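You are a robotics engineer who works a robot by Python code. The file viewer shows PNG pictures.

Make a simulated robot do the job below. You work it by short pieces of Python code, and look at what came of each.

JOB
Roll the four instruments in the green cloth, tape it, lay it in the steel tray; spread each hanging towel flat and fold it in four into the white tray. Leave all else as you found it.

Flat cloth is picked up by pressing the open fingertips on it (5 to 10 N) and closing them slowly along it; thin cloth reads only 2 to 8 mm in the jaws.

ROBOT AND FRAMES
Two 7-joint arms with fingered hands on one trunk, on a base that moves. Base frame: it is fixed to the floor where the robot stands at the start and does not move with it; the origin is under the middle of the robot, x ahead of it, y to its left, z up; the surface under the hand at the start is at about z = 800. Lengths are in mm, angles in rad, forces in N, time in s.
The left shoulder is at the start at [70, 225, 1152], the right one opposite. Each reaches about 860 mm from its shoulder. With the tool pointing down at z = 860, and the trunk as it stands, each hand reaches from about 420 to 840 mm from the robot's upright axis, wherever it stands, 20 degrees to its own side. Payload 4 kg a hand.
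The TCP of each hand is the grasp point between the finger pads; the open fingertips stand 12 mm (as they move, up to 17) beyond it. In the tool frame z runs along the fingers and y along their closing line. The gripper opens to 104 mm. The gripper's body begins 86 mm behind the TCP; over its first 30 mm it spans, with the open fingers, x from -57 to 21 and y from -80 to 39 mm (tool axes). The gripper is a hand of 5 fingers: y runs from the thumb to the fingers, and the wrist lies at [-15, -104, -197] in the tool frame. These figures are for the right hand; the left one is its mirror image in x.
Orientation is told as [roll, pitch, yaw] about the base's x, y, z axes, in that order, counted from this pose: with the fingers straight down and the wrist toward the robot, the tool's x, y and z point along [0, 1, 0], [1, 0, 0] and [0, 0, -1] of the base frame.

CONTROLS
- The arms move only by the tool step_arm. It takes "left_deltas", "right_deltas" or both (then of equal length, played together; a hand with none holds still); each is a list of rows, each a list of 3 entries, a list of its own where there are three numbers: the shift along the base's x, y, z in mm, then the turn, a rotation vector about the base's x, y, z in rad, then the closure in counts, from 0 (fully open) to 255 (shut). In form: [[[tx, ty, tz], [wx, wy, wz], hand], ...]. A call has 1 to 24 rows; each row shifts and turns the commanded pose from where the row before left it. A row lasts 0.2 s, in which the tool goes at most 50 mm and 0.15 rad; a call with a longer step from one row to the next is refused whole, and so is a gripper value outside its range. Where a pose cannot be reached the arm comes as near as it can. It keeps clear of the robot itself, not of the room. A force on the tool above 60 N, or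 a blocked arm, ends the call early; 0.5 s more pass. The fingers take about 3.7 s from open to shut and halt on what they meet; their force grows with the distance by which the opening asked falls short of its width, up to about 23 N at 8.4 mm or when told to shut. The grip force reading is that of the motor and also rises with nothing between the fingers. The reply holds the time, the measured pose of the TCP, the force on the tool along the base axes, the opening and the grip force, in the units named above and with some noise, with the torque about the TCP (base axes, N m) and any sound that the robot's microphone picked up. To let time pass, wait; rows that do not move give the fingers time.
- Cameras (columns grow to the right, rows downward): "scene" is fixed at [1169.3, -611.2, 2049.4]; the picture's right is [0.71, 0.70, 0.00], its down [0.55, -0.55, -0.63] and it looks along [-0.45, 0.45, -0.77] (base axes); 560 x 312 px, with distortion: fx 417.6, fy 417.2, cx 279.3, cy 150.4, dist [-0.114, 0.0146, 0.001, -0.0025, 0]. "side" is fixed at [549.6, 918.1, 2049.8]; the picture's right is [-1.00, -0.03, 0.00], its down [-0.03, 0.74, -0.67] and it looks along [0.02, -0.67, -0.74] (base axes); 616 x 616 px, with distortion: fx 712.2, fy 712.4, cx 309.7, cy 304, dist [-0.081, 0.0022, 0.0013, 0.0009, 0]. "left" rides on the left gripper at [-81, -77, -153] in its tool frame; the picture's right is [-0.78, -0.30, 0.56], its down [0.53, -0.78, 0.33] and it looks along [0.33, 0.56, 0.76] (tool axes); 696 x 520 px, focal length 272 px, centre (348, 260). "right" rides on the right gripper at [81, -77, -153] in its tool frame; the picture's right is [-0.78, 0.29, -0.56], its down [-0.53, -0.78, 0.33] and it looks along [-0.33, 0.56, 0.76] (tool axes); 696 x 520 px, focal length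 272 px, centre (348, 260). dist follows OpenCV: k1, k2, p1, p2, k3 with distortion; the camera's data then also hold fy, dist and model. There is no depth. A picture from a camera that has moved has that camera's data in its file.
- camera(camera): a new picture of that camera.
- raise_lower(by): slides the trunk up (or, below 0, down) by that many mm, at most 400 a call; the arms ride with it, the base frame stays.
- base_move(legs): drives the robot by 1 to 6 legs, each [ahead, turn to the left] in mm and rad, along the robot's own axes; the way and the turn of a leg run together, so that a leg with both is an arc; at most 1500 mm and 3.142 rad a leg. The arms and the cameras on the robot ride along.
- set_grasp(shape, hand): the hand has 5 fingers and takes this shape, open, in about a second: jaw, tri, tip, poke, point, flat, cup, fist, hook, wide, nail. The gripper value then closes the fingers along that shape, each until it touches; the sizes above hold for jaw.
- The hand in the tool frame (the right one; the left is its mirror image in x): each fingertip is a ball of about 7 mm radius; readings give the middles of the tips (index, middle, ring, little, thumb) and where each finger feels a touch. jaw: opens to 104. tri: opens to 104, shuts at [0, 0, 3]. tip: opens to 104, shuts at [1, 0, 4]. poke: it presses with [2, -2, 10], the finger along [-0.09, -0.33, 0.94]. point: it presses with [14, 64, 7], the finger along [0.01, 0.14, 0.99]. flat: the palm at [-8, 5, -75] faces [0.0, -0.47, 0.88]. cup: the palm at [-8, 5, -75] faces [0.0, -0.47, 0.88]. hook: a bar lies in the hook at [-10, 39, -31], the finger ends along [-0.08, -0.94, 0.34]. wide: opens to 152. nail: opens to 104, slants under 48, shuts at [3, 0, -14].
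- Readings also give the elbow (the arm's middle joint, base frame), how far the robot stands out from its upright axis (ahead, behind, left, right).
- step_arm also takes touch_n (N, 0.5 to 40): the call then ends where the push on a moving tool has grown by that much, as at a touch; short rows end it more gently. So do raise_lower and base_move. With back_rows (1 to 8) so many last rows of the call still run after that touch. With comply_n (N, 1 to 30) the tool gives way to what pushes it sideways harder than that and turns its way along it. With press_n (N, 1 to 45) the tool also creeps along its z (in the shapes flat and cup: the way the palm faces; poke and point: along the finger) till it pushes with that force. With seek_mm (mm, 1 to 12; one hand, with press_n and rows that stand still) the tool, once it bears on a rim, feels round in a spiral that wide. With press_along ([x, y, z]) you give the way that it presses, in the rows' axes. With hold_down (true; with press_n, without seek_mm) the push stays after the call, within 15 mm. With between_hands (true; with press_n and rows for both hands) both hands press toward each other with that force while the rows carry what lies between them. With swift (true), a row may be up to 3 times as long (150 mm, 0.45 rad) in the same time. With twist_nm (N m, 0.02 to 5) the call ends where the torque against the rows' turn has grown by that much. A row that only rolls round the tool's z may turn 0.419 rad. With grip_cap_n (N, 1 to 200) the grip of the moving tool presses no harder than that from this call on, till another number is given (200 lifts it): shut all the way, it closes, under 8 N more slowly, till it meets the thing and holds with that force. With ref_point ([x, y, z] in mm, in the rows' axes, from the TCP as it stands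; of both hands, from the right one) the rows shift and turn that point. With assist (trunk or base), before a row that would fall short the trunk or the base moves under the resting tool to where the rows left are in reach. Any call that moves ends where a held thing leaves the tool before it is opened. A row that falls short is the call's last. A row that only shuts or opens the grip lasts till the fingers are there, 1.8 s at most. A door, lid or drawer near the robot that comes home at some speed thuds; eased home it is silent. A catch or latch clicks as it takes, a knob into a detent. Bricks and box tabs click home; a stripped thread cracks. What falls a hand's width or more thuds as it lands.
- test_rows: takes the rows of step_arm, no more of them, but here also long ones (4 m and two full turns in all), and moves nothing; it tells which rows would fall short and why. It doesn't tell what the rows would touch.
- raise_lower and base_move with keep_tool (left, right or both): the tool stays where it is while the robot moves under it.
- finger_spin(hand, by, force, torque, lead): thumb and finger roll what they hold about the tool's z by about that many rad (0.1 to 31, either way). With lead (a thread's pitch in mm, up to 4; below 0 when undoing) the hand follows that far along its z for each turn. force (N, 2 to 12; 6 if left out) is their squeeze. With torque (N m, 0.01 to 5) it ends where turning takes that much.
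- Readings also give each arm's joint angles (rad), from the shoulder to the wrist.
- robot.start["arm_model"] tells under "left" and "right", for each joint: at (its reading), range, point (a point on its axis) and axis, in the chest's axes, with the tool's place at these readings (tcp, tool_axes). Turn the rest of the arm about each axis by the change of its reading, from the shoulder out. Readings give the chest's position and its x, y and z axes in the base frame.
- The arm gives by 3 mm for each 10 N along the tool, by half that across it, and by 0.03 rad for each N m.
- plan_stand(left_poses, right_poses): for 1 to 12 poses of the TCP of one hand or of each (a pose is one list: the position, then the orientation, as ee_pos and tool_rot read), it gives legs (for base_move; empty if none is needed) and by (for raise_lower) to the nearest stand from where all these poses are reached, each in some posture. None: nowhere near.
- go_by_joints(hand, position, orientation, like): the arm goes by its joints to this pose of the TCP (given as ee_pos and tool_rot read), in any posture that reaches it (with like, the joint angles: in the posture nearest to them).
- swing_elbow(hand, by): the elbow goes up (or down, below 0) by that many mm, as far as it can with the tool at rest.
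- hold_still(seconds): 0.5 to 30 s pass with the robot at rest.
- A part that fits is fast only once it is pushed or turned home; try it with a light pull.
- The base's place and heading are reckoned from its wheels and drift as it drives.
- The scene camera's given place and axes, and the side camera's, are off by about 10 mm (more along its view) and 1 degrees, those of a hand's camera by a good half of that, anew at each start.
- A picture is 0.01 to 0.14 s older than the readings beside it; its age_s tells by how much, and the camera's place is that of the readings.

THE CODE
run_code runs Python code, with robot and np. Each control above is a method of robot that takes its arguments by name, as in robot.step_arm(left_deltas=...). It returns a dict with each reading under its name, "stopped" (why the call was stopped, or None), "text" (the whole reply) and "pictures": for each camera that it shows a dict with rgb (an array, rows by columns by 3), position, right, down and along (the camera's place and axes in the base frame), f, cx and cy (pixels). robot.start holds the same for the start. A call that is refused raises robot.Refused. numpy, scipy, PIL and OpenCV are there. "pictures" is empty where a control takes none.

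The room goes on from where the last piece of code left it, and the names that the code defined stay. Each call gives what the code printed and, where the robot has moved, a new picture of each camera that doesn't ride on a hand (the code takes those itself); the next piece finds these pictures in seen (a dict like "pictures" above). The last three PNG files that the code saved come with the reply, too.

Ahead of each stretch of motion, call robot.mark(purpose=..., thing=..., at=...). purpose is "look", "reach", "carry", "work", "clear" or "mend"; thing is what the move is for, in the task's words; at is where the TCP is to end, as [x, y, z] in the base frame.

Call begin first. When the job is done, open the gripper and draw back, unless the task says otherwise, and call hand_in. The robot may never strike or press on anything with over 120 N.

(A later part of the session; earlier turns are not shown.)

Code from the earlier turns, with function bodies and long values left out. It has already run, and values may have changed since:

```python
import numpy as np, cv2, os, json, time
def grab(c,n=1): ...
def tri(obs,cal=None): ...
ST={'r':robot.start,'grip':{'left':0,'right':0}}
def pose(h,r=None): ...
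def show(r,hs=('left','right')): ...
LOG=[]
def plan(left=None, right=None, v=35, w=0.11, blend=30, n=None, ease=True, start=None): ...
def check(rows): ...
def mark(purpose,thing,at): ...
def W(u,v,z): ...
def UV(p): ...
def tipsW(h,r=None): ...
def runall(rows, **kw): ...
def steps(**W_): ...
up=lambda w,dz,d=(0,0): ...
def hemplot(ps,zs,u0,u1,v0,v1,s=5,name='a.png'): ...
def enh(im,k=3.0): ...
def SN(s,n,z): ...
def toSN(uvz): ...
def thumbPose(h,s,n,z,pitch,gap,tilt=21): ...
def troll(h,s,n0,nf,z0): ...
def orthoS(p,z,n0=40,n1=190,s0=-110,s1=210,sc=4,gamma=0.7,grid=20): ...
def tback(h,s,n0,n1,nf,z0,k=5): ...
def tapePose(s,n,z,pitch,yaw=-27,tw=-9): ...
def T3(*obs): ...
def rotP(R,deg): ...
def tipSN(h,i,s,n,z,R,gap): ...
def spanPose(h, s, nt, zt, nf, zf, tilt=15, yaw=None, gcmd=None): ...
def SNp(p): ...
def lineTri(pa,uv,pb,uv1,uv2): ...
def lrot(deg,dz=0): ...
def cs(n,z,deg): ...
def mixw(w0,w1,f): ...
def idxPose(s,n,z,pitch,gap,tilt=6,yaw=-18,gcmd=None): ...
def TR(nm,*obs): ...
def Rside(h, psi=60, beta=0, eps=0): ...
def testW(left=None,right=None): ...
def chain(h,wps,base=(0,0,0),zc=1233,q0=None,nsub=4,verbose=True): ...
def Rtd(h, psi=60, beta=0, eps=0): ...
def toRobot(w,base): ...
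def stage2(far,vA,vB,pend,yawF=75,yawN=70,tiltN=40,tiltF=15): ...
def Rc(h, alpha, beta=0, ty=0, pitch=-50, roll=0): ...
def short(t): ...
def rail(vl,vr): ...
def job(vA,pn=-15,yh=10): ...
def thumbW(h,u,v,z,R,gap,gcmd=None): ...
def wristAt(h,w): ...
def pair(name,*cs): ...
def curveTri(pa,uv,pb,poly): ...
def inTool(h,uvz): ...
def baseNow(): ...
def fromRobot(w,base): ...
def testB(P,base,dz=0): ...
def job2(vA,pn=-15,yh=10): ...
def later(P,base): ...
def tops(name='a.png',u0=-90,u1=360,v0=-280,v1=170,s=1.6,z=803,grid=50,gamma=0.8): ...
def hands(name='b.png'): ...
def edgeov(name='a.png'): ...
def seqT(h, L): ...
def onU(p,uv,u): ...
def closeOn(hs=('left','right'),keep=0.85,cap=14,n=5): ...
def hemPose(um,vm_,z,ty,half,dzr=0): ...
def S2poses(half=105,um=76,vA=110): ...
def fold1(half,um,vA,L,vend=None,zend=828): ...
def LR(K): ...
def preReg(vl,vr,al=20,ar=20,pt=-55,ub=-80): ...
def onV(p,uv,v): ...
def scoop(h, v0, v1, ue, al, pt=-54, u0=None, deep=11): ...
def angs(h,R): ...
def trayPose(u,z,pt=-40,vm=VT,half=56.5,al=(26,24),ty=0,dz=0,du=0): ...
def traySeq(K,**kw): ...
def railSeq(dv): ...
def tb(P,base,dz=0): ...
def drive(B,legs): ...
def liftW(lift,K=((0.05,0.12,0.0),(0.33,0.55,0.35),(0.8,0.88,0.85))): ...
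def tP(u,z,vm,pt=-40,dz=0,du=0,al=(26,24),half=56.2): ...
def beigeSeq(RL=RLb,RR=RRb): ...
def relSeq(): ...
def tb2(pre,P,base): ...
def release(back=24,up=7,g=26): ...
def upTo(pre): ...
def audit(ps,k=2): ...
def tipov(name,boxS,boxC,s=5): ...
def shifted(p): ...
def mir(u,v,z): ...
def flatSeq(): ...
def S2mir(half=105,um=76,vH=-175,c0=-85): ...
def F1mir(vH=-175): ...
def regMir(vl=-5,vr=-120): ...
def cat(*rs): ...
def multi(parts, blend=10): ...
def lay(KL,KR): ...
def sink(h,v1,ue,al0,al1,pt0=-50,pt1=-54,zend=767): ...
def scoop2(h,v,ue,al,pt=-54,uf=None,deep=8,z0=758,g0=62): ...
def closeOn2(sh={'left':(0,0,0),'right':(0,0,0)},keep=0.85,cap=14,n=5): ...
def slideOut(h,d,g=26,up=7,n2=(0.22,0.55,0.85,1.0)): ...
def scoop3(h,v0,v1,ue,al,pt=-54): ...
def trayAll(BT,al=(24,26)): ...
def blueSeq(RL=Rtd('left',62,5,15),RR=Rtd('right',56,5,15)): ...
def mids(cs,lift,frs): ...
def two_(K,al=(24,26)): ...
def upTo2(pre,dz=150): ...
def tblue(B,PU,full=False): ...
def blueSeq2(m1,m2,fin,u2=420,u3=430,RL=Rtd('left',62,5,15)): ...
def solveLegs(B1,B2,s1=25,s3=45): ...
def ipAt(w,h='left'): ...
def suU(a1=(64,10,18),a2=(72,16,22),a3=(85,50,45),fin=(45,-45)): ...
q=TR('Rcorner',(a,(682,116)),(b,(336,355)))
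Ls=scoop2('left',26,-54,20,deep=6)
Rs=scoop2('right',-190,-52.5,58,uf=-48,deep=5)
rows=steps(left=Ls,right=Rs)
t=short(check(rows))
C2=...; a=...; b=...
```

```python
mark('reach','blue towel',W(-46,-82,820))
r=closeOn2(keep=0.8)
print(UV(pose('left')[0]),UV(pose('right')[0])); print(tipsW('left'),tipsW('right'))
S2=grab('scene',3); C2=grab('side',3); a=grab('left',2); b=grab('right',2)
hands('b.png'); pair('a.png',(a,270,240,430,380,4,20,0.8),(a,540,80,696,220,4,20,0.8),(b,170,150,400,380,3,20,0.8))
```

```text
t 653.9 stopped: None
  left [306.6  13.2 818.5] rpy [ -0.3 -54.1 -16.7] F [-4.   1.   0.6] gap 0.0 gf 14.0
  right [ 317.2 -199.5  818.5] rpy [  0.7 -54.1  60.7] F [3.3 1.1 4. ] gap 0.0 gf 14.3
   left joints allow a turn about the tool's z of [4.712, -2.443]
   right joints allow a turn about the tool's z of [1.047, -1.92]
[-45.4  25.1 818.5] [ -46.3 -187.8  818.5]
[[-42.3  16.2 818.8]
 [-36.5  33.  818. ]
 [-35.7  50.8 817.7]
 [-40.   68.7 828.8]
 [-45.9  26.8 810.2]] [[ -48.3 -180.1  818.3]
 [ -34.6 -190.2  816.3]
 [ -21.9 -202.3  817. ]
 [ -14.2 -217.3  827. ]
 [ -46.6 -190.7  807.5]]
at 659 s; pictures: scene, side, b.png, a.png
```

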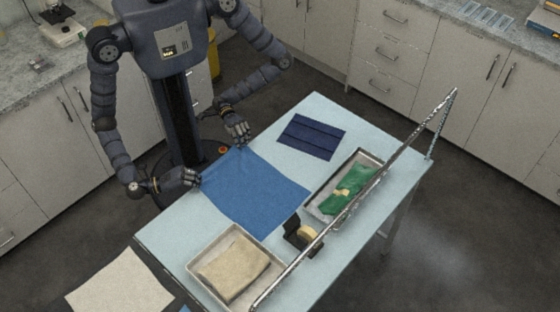

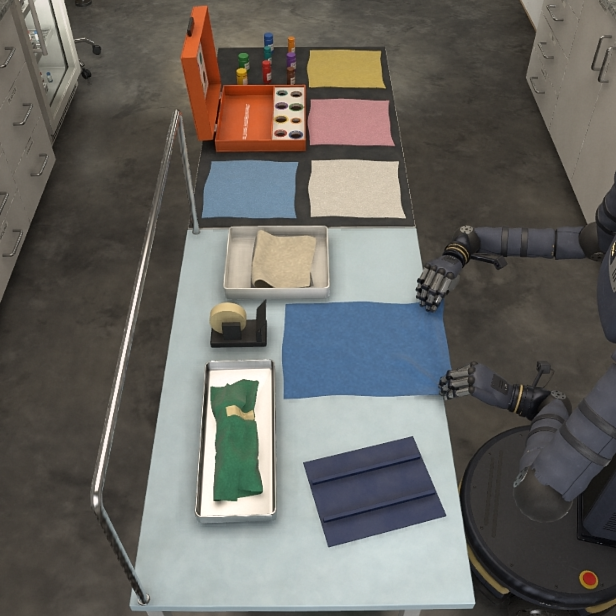

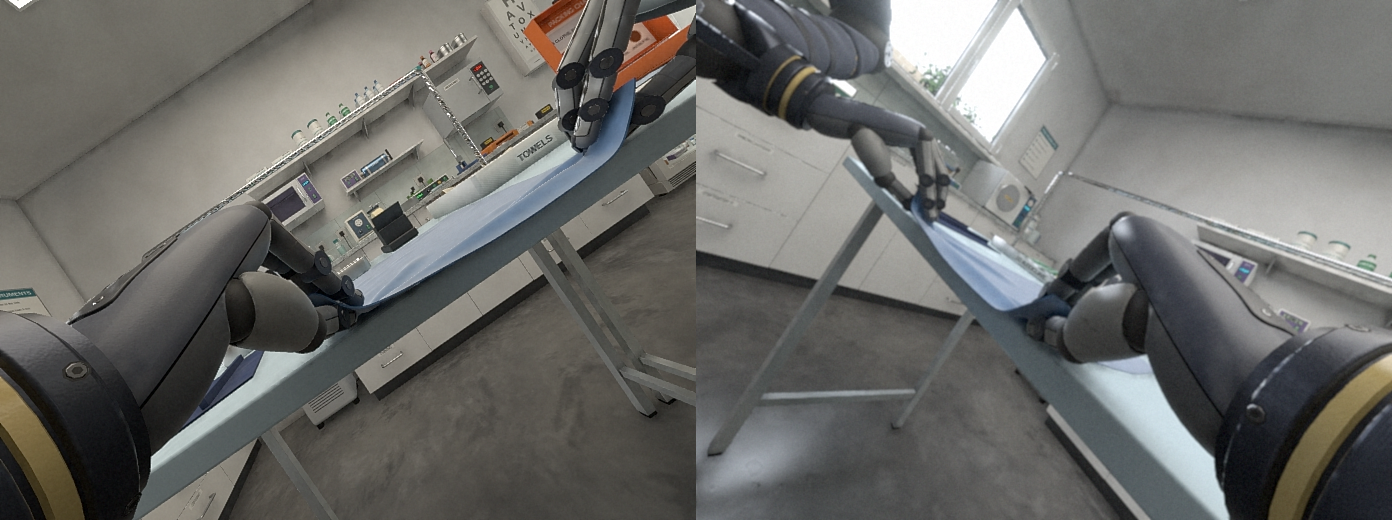

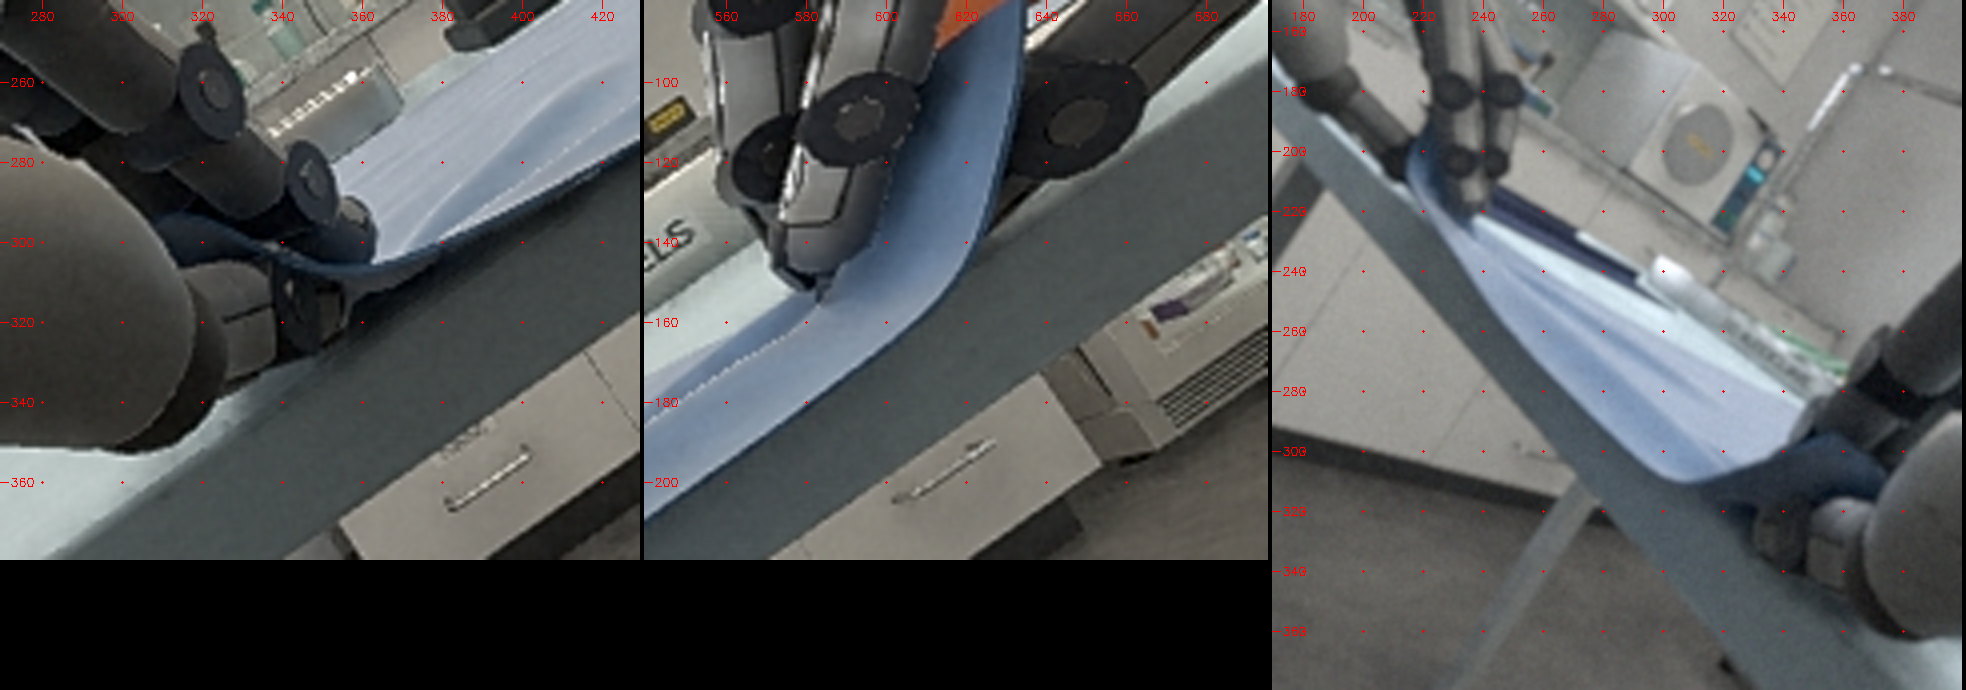

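```python
half=105.5
Lc,Rcc=S2poses(half,73)
Lc[-1]=(Lc[-1][0]+[0,0,-12],Lc[-1][1]); Rcc[-1]=(Rcc[-1][0]+[0,0,-14],Rcc[-1][1])
rows,ps=plan(Lc,Rcc,v=22,w=0.1,blend=30)
print(short(check(rows)),len(rows['left']),[round(np.linalg.norm(l[0]-q[0])) for l,q in zip(ps['left'],ps['right'])])
audit(ps,3)
Ld,Rd=LR([((176,106,1145),(-33,124,1131),(-30,5,-80),(-17,15,10)),((176,-108,945),(-33,-106,935),(-25,3,-72),(-20,15,0)),((174,-25,912),(-34,-25,908),(-32,5,-75),(-30,10,2)),((174,70,828),(-34,70,828),(-38,8,-76),(-46,5,4))])
L2,R2=preReg(62,-50,28,22,-54)
print(short(testW(Lc+Ld+L2,Rcc+Rd+R2)))
for i in (149,150,151,152,153,155): print(i,np.round(LOG[i]['left_joint angles'],2),UV(np.array(LOG[i]['left_elbow'])).round(0),np.round(LOG[i]['right_joint angles'],2),UV(np.array(LOG[i]['right_elbow'])).round(0))
print(np.round(r['left_joint angles'],2),UV(np.array(r['left_elbow'])).round(0),np.round(r['right_joint angles'],2),UV(np.array(r['right_elbow'])).round(0))
```

```text
OK 26 [213, 213, 212, 212, 211, 211, 210, 208, 207, 205, 205, 206, 208, 209, 207, 204, 202, 201, 202, 204, 206, 208, 208, 208, 208, 210, 211]
0 L [-45.  25. 818.] cam [-232.    7.  846.] R [ -46. -188.  818.] cam [-204. -289.  846.] camsep 297
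3 L [-10.  29. 861.] cam [-194.   19.  903.] R [ -23. -182.  861.] cam [-181. -278.  903.] camsep 298
6 L [ 32.  35. 912.] cam [-149.   35.  969.] R [   1. -172.  912.] cam [-155. -263.  969.] camsep 298
9 L [ 71.  51. 962.] cam [-103.   78. 1029.] R [   5. -143.  962.] cam [-152. -218. 1037.] camsep 301
12 L [ 111.   70. 1011.] cam [ -54.  124. 1088.] R [   5. -109. 1011.] cam [-150. -168. 1104.] camsep 307
15 L [ 137.   83. 1056.] cam [ -14.  162. 1141.] R [  -3.  -65. 1056.] cam [-153. -107. 1163.] camsep 304
18 L [ 154.   95. 1098.] cam [  22.  195. 1189.] R [ -14.  -16. 1098.] cam [-159.  -41. 1218.] camsep 298
21 L [ 170.  106. 1138.] cam [  58.  224. 1235.] R [ -25.   35. 1138.] cam [-161.   26. 1270.] camsep 297
24 L [ 177.  115. 1167.] cam [  79.  243. 1266.] R [ -31.   94. 1166.] cam [-161.  104. 1303.] camsep 280
OK
149 [-0.4  0.4 -0.8  1.9 -1.8 -0.8  1.9] [-376.  372.  942.] [ 0.9  0.9 -1.8  1.4  0.5  0.9  0.4] [-332. -483. 1086.]
150 [ 1.4  1.1 -1.1  1.5  2.4 -1.1 -0.9] [ -75.  461. 1219.] [ 1.6 -0.  -1.3  2.1  0.8 -1.6  1.6] [-105. -268. 1262.]
151 [ 1.3  0.6 -1.6  1.4  1.9 -0.4 -0.5] [  -8.  332. 1154.] [ 1.2  0.8 -1.8  2.4  0.  -1.2  1.7] [-263. -472. 1132.]
152 [ 0.7  0.8 -0.9  1.2  2.5 -0.9 -1.6] [ -94.  394. 1046.] [ 0.8  0.2 -2.   1.9 -0.7 -1.5  1.8] [-215. -296.  999.]
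153 [ 0.6  0.7 -0.8  1.   2.5 -1.  -1.7] [-104.  383. 1026.] [ 0.7  0.1 -2.   1.7 -0.8 -1.5  1.9] [-222. -272.  984.]
155 [-0.7 -0.1 -0.   1.9  2.5 -0.5 -2.6] [-518.  244.  975.] [ 0.8  0.5 -2.1  1.8 -1.3 -1.2  2.2] [-273. -398. 1016.]
[ 0.5  0.6 -1.9  1.9 -1.2 -1.7  2. ] [-135.  369.  987.] [-0.   0.3 -0.1  1.4  2.  -1.3 -1.8] [-441. -303.  920.]
at 662 s; pictures: scene, side
```

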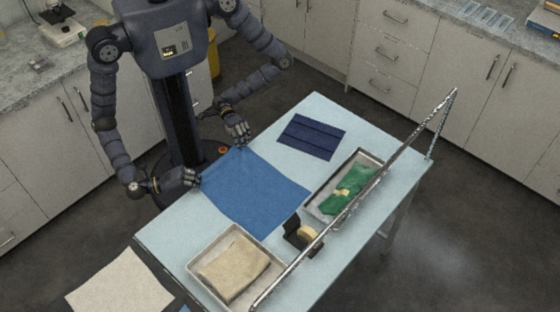

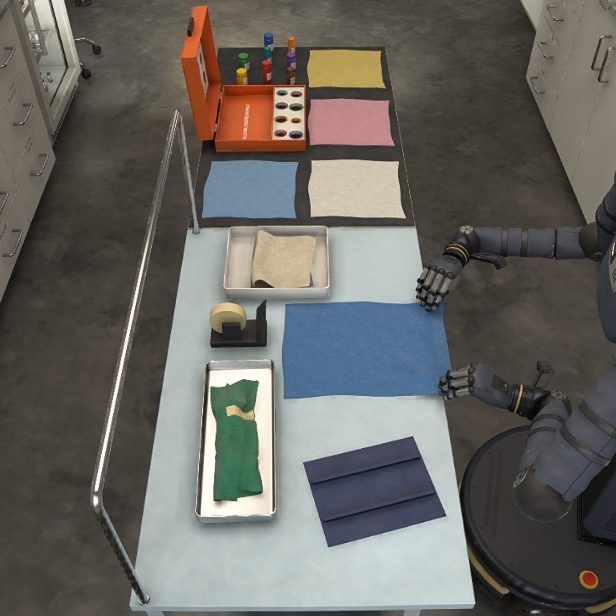

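```python
rows,ps=plan(Lc,Rcc,v=22,w=0.1,blend=30,n=24)
t=short(check(rows)); print(t,max(np.linalg.norm(x[1]) for h in rows for x in rows[h]))
if t=='OK':
    mark('work','blue towel',(Lc[-1][0]+Rcc[-1][0])/2)
    r=runall(rows); show(r)
    print(UV(pose('left')[0]),UV(pose('right')[0]))
    print(np.round(r['left_joint angles'],2),UV(np.array(r['left_elbow'])).round(0),np.round(r['right_joint angles'],2),UV(np.array(r['right_elbow'])).round(0))
    S2=grab('scene',3); C2=grab('side',3); a=grab('left',2); b=grab('right',2)
    hands('b.png'); pair('a.png',(S2,220,60,380,220,5,20,0.8),(C2,300,230,500,460,4,20,0.8))
```

```text
OK 0.06445103768738211
t 670.9 stopped: None
  left [ 524.5  117.6 1177.6] rpy [ -5.  -29.9 -77. ] F [-1.2  0.7  0.1] gap 0.0 gf 13.9
  right [ 314.3  106.6 1175.5] rpy [ 14.7 -17.   13.6] F [ 2.1 -1.   0.1] gap 0.0 gf 14.8
   left joints allow a turn about the tool's z of [5.585, -0.698]
   right joints allow a turn about the tool's z of [1.571, -4.189]
[ 177.9  117.6 1177.6] [ -32.6  118.  1175.5]
[ 2.1  1.1 -2.1  1.5 -0.2  0.9  1.9] [ -89.  468. 1312.] [ 1.3 -0.1 -1.1  2.1  0.6 -1.8  1.3] [-107. -221. 1147.]
at 673 s; pictures: scene, side, b.png, a.png
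```

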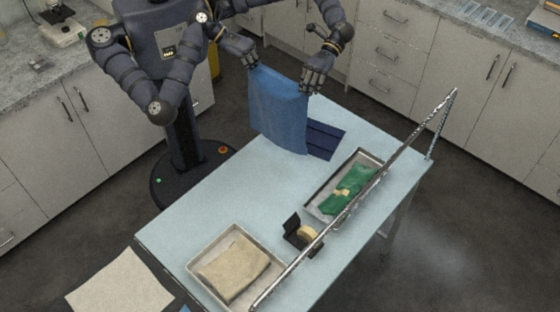

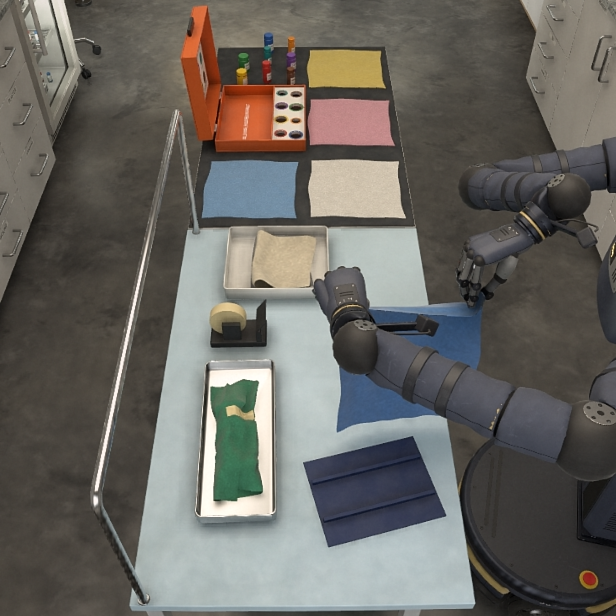

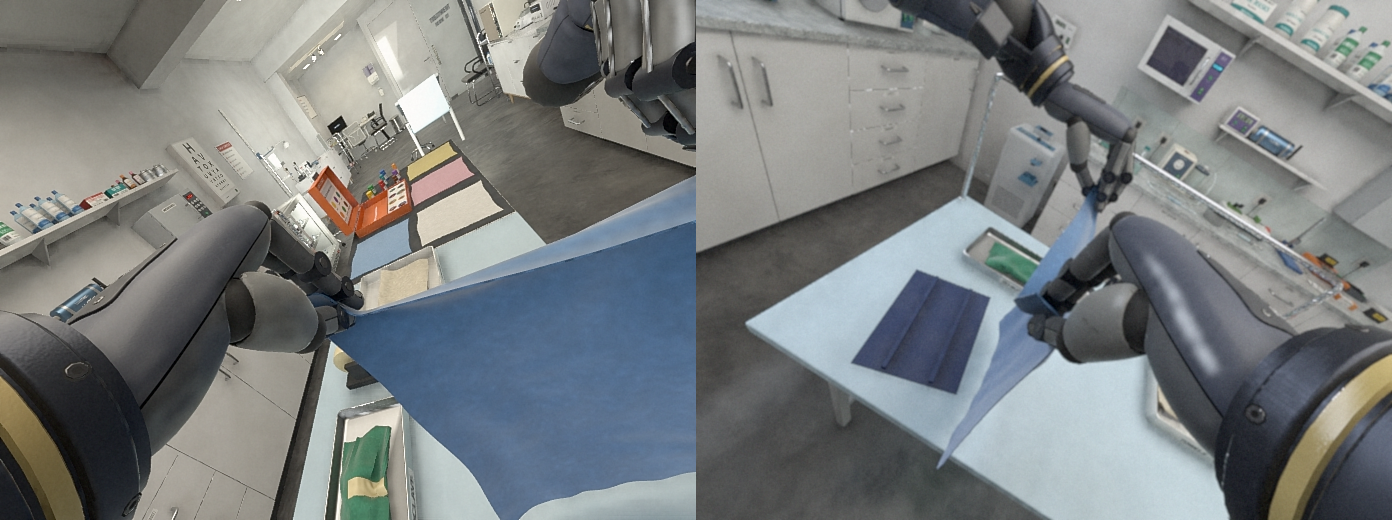

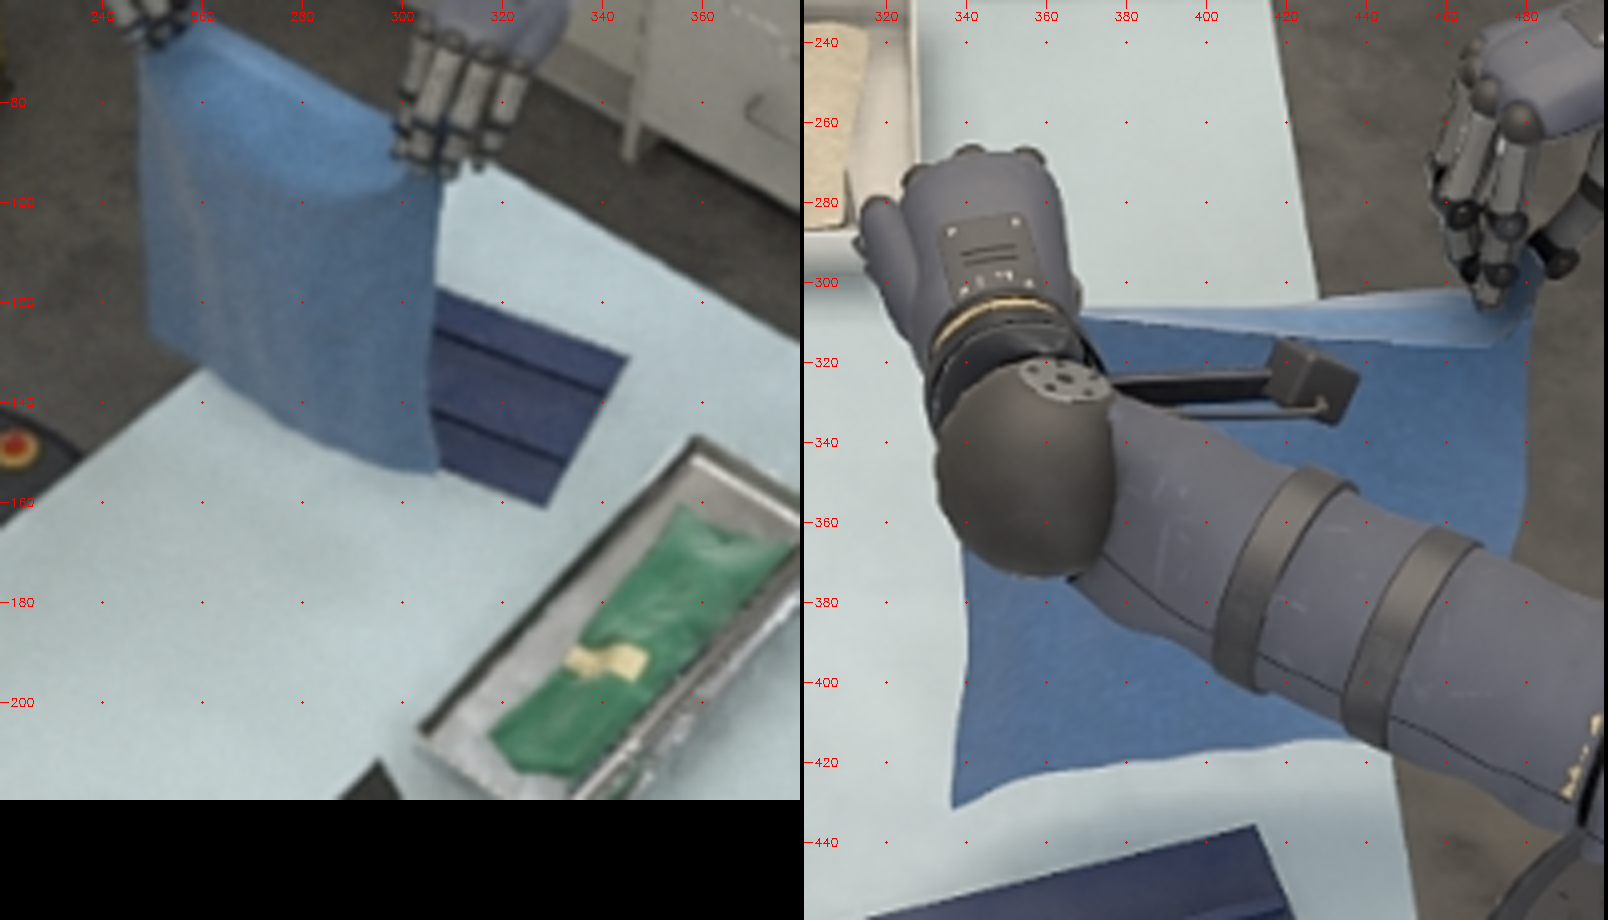

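```python
S2=grab('scene',3); C2=grab('side',3); a=grab('left',2); b=grab('right',2)
pair('a.png',(S2,240,105,320,165,8,10,0.8),(C2,325,400,460,440,5,10,0.8)); pair('b.png',(b,220,380,340,490,6,20,0.8),(a,460,440,696,520,3,20,0.8))
TR('far',(S2,(307.5,154.5)),(C2,(336.5,431.5)))
TR('near',(S2,(250,126.5)),(b,(242,468)))
footS=[(250,126.5),(260,133),(270,140.5),(280,146.5),(290,151),(300,153.5),(307.5,154.5)]
for uv in [(350,424.5),(365,421),(385,418.5),(405,416.5),(425,414.5)]: print(uv,curveTri(C2,uv,S2,footS) if False else TR('',(C2,uv),(S2,min([tuple(p) for p in np.vstack([np.linspace(footS[i],footS[i+1],30) for i in range(6)])],key=lambda p:np.abs(tri([(C2,uv),(S2,p)])[1]).sum()))))
```

```text
far [191.6 154.  835.2] [-0.3 -0.2 -0.2  0.1]
near [-67.2 108.1 839.7] [-0.3  0.1 -0.  -0.1]
 [163.7 137.4 834.4] [ 0.  -0.   0.1  0. ]
(350, 424.5) [163.7 137.4 834.4]
 [132.9 127.1 830.6] [ 0.  -0.   0.1  0. ]
(365, 421) [132.9 127.1 830.6]
 [ 91.9 120.  828.1] [ 0.1 -0.   0.1  0.1]
(385, 418.5) [ 91.9 120.  828.1]
 [ 51.3 116.1 828.6] [-0.   0.  -0.1 -0. ]
(405, 416.5) [ 51.3 116.1 828.6]
 [ 11.  114.1 832. ] [-0.   0.  -0.1 -0.1]
(425, 414.5) [ 11.  114.1 832. ]
at 673 s; pictures: a.png, b.png
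```

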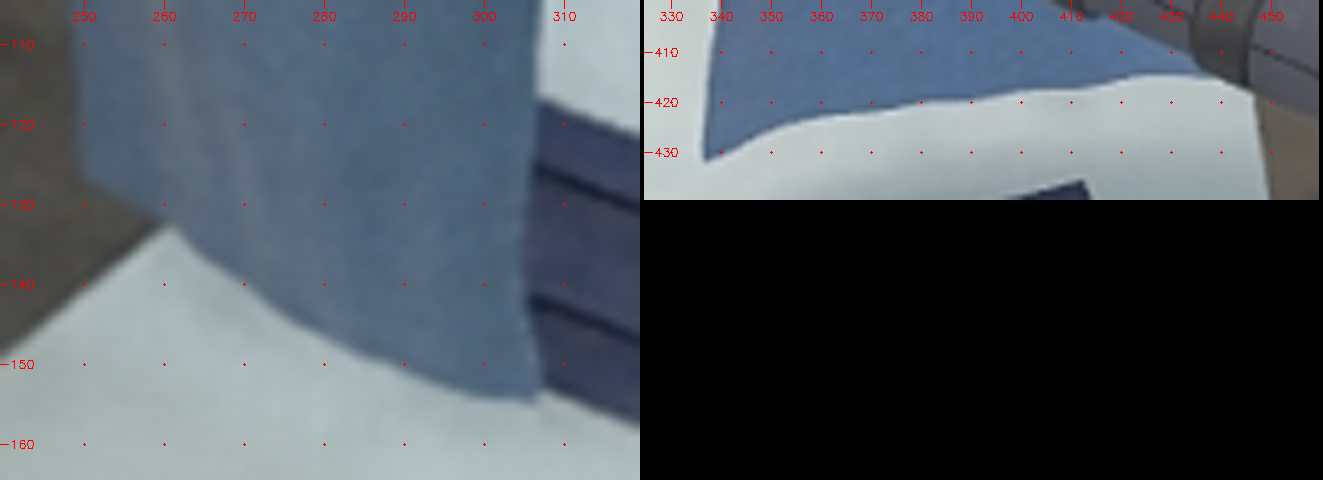

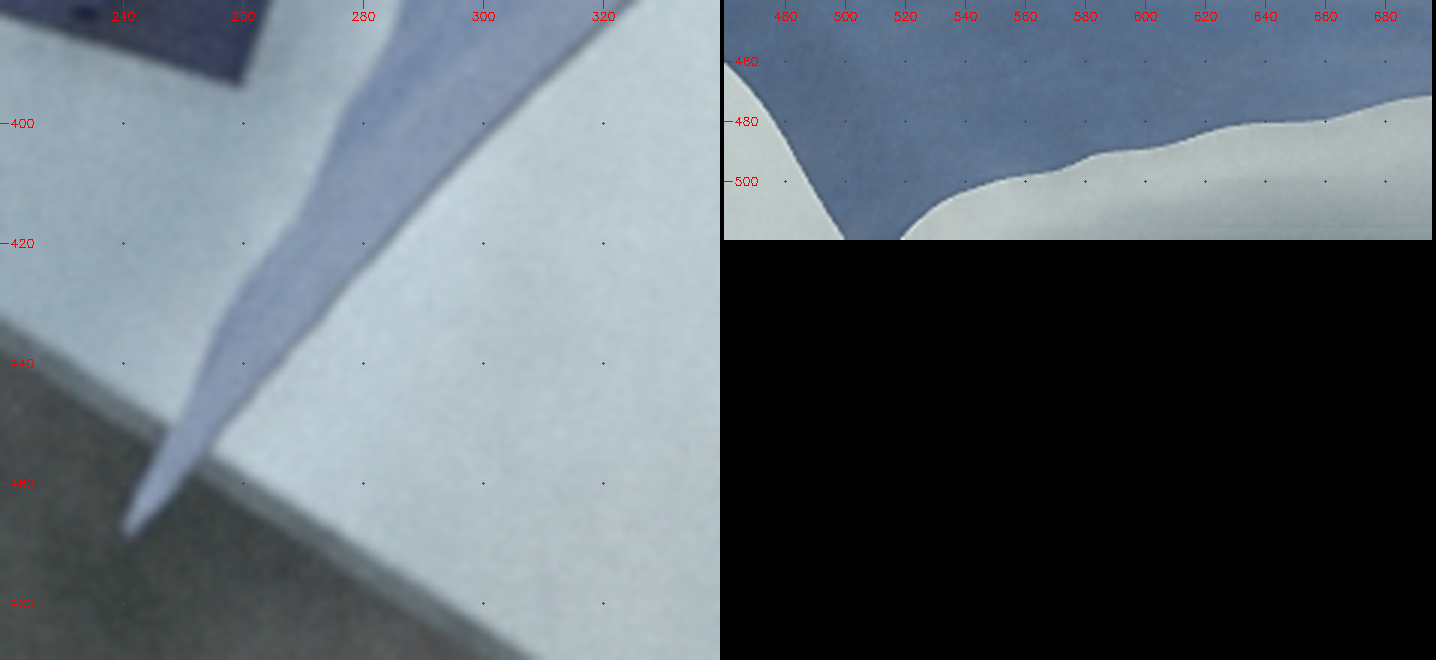

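```python
rl=(-30,5,-80); rr=(-17,15,10)
P1=LR([((174,108,1163),(-36,126,1154),rl,rr),((174,106,1148),(-36,124,1139.5),rl,rr),((174,90,1140),(-36,104,1131),rl,rr)])
P2=LR([((174,52,1111),(-36,58,1102),(-29,5,-79),(-17,15,8)),((174,-110,950),(-36,-108,941),(-25,3,-72),(-20,15,0))])
rows,ps=multi([P1+(11,),P2+(20,)])
# ease the stop
for h in rows:
    x=rows[h][-1]; rows[h][-1]=[[0.65*z for z in x[0]],[0.65*z for z in x[1]],x[2]]; rows[h].append([[0.35*z for z in x[0]],[0.35*z for z in x[1]],x[2]])
t=short(check(rows)); print(t,len(rows['left']),[round(np.linalg.norm(l[0]-q[0])) for l,q in zip(ps['left'],ps['right'])])
if t=='OK':
    mark('work','blue towel',W(69,-109,946))
    r=runall(rows); show(r)
    print(UV(pose('left')[0]),UV(pose('right')[0]))
    print(np.round(r['left_joint angles'],2),UV(np.array(r['left_elbow'])).round(0),np.round(r['right_joint angles'],2),UV(np.array(r['right_elbow'])).round(0))
    S2=grab('scene',3); C2=grab('side',3); a=grab('left',2); b=grab('right',2)
    hands('b.png'); tops('a.png',-110,260,-180,200,2.0)
```

```text
OK 22 [210, 210, 211, 211, 211, 211, 211, 211, 210, 210, 210, 210, 210, 210, 210, 210, 210, 210, 210, 210, 210, 210, 210]
t 677.7 stopped: None
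  left [ 533.7 -110.3  949.9] rpy [ -2.7 -25.3 -68.8] F [-1.8  1.9 -0.7] gap 0.0 gf 13.4
  right [ 323.2 -119.4  940.4] rpy [ 14.9 -20.1   3. ] F [2.1 0.5 1.3] gap 0.0 gf 13.9
   left joints allow a turn about the tool's z of [1.92, -3.316]
   right joints allow a turn about the tool's z of [1.047, -4.189]
[ 174.7 -110.5  949.9] [ -35.9 -108.2  940.4]
[ 1.6  0.6 -2.   1.4 -0.1  0.1  1.7] [  11.  312. 1221.] [ 0.9  0.8 -1.5  2.4 -0.  -1.1  1.5] [-303. -465. 1081.]
at 679 s; pictures: scene, side, b.png, a.png
```

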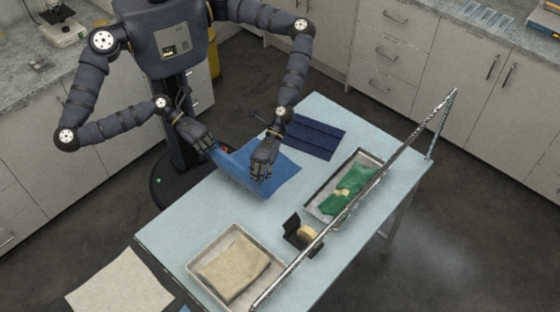

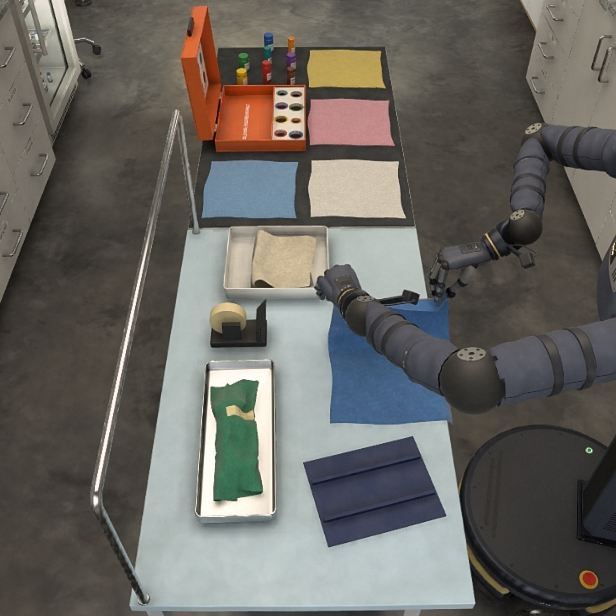

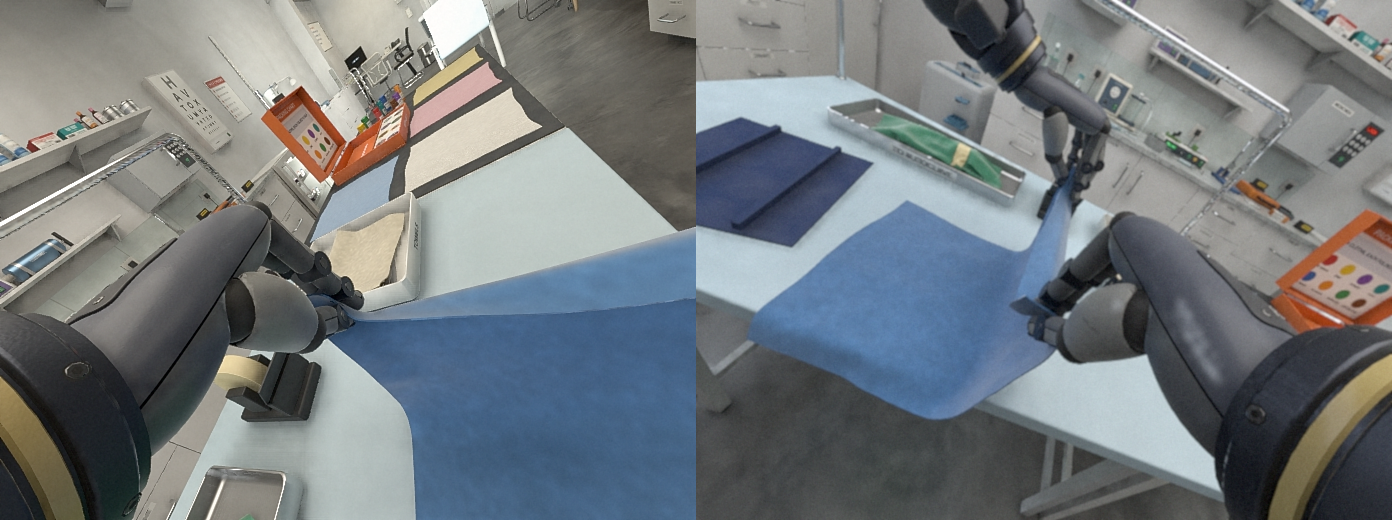

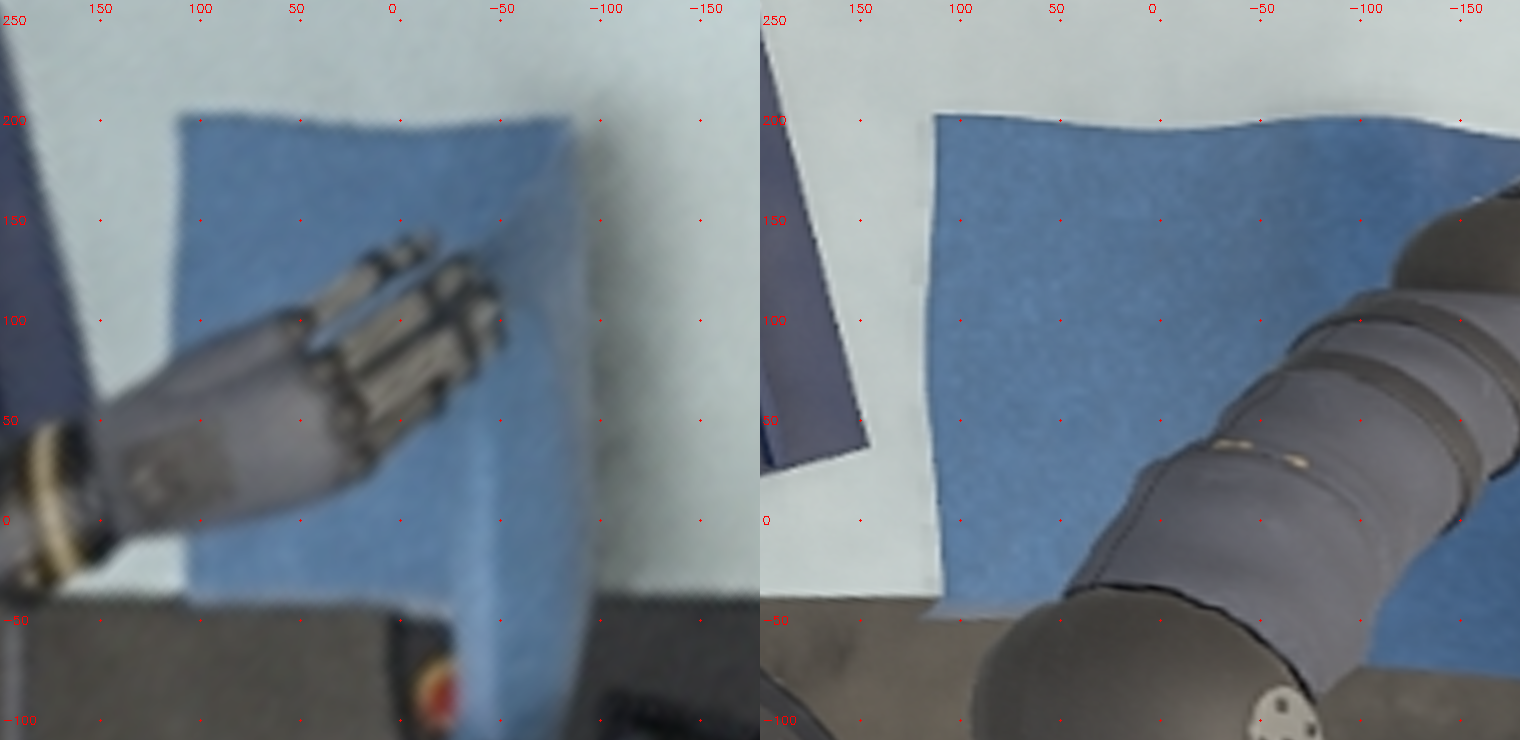

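```python
P3=LR([((174,-22,926),(-36,-26,919),(-32,5,-75),(-30,10,2)),((174,48,868),(-36,41,864),(-35,7,-76),(-40,6,4)),((174,72,840),(-36,64,839),(-37,8,-76),(-45,5,4))])
rows,ps=plan(*P3,v=18,blend=25)
t=short(check(rows)); print(t,len(rows['left']))
P4=LR([((174,82,828),(-36,73,828),(-38,8,-76),(-46,5,4))])
L2,R2=preReg(74,-38,28,22,-54)
print(short(testW(P3[0]+P4[0]+L2,P3[1]+P4[1]+R2)))
if t=='OK':
    mark('work','blue towel',W(69,78,828))
    r=runall(rows); show(r)
    print(UV(pose('left')[0]),UV(pose('right')[0]))
    print(np.round(r['left_joint angles'],2),UV(np.array(r['left_elbow'])).round(0),np.round(r['right_joint angles'],2),UV(np.array(r['right_elbow'])).round(0))
    S2=grab('scene',3); C2=grab('side',3); a=grab('left',2); b=grab('right',2)
    hands('b.png'); tops('a.png',-110,260,-180,200,2.0)
```

```text
OK 14
OK
t 682.1 stopped: None
  left [523.   72.4 839.5] rpy [ -8.  -36.5 -73.1] F [-0.5  2.4  0.3] gap 0.0 gf 14.0
  right [313.2  53.6 839.5] rpy [  5.5 -45.    6.9] F [ 2.  -2.6  1.1] gap 0.0 gf 13.8
   left joints allow a turn about the tool's z of [6.283, -4.014]
   right joints allow a turn about the tool's z of [1.047, -2.269]
[173.9  72.5 839.5] [-36.6  65.1 839.5]
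[ 1.   0.8 -1.6  1.1 -0.   0.8  1.2] [ -58.  405. 1102.] [ 0.6  0.2 -1.8  1.8 -0.9 -1.4  1.7] [-272. -288.  955.]
at 682 s; pictures: scene, side, b.png, a.png
```

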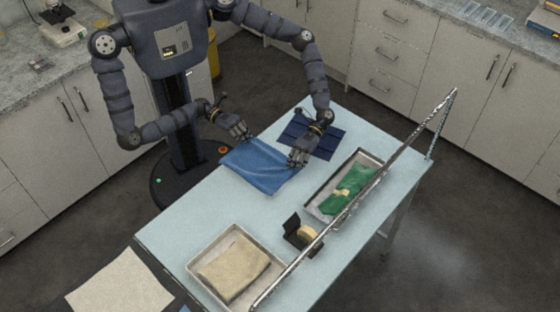

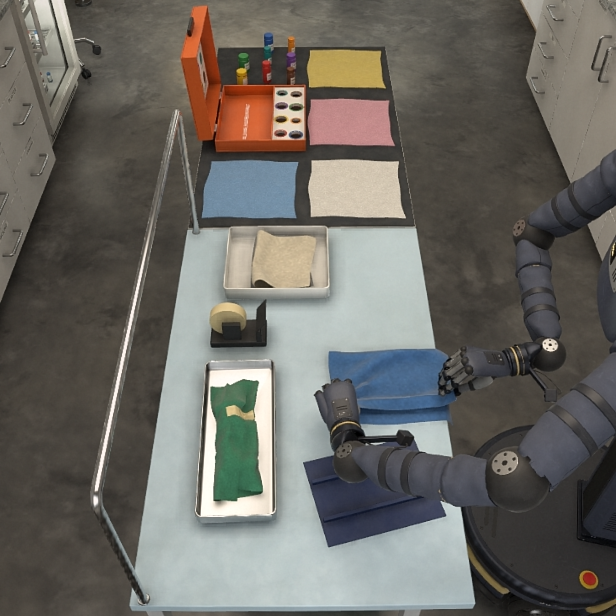

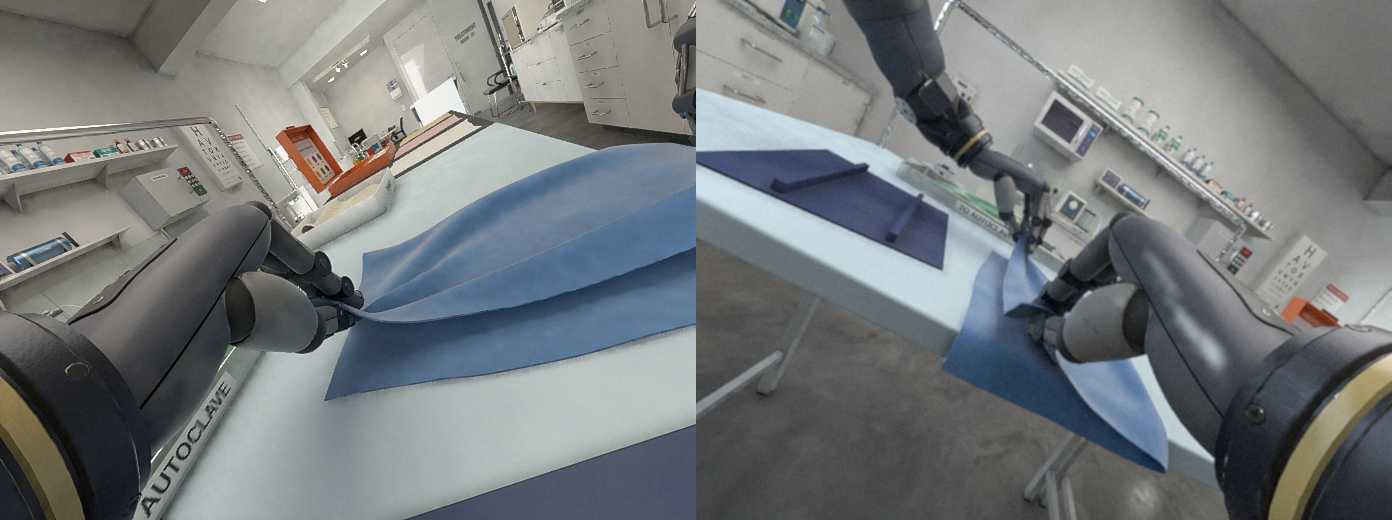

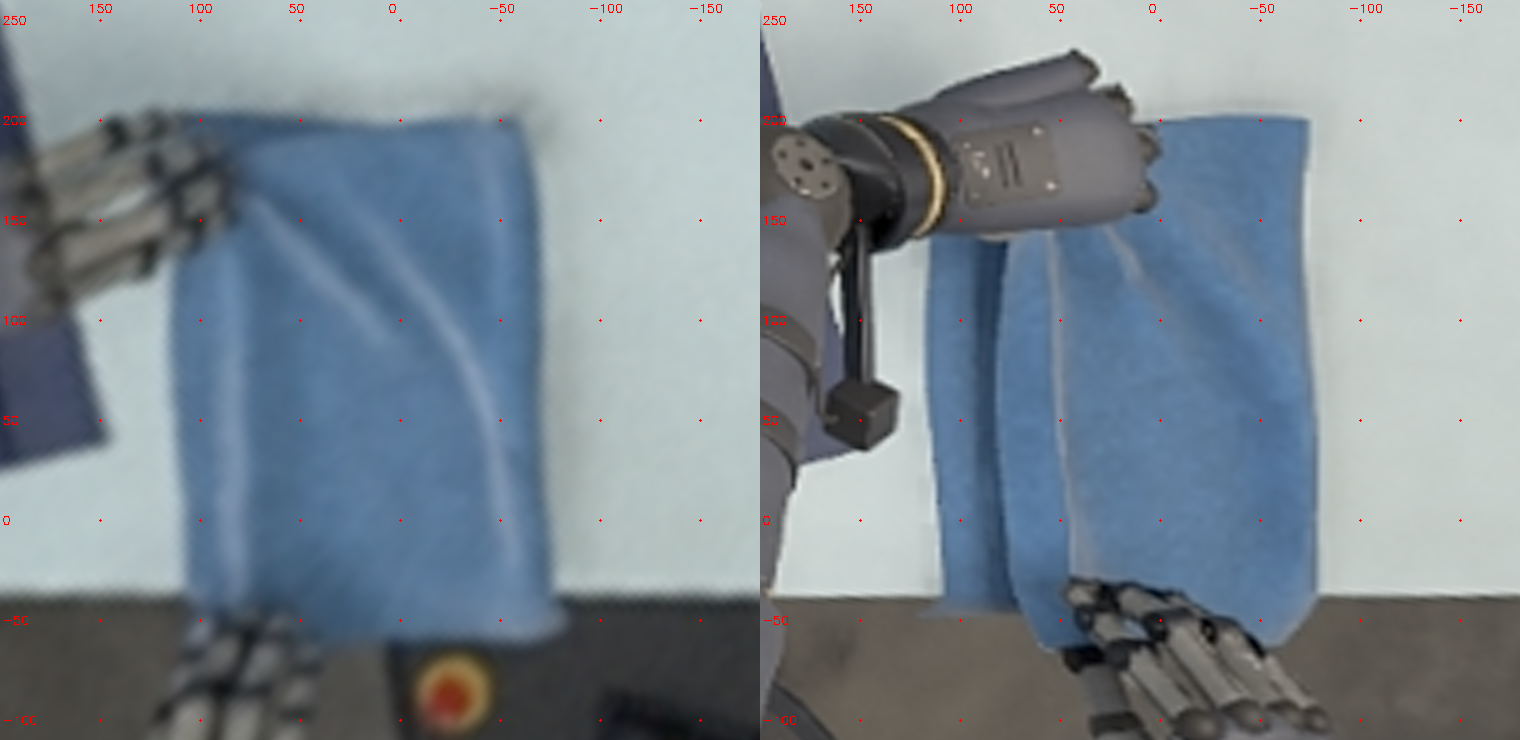

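```python
pair('a.png',(C2,320,340,470,435,6,10,0.8),(S2,210,120,320,205,6,10,0.8))
pair('b.png',(a,290,230,696,420,2,20,0.8),(b,230,220,400,400,4,20,0.8))
```

```text
at 682 s; pictures: a.png, b.png
```

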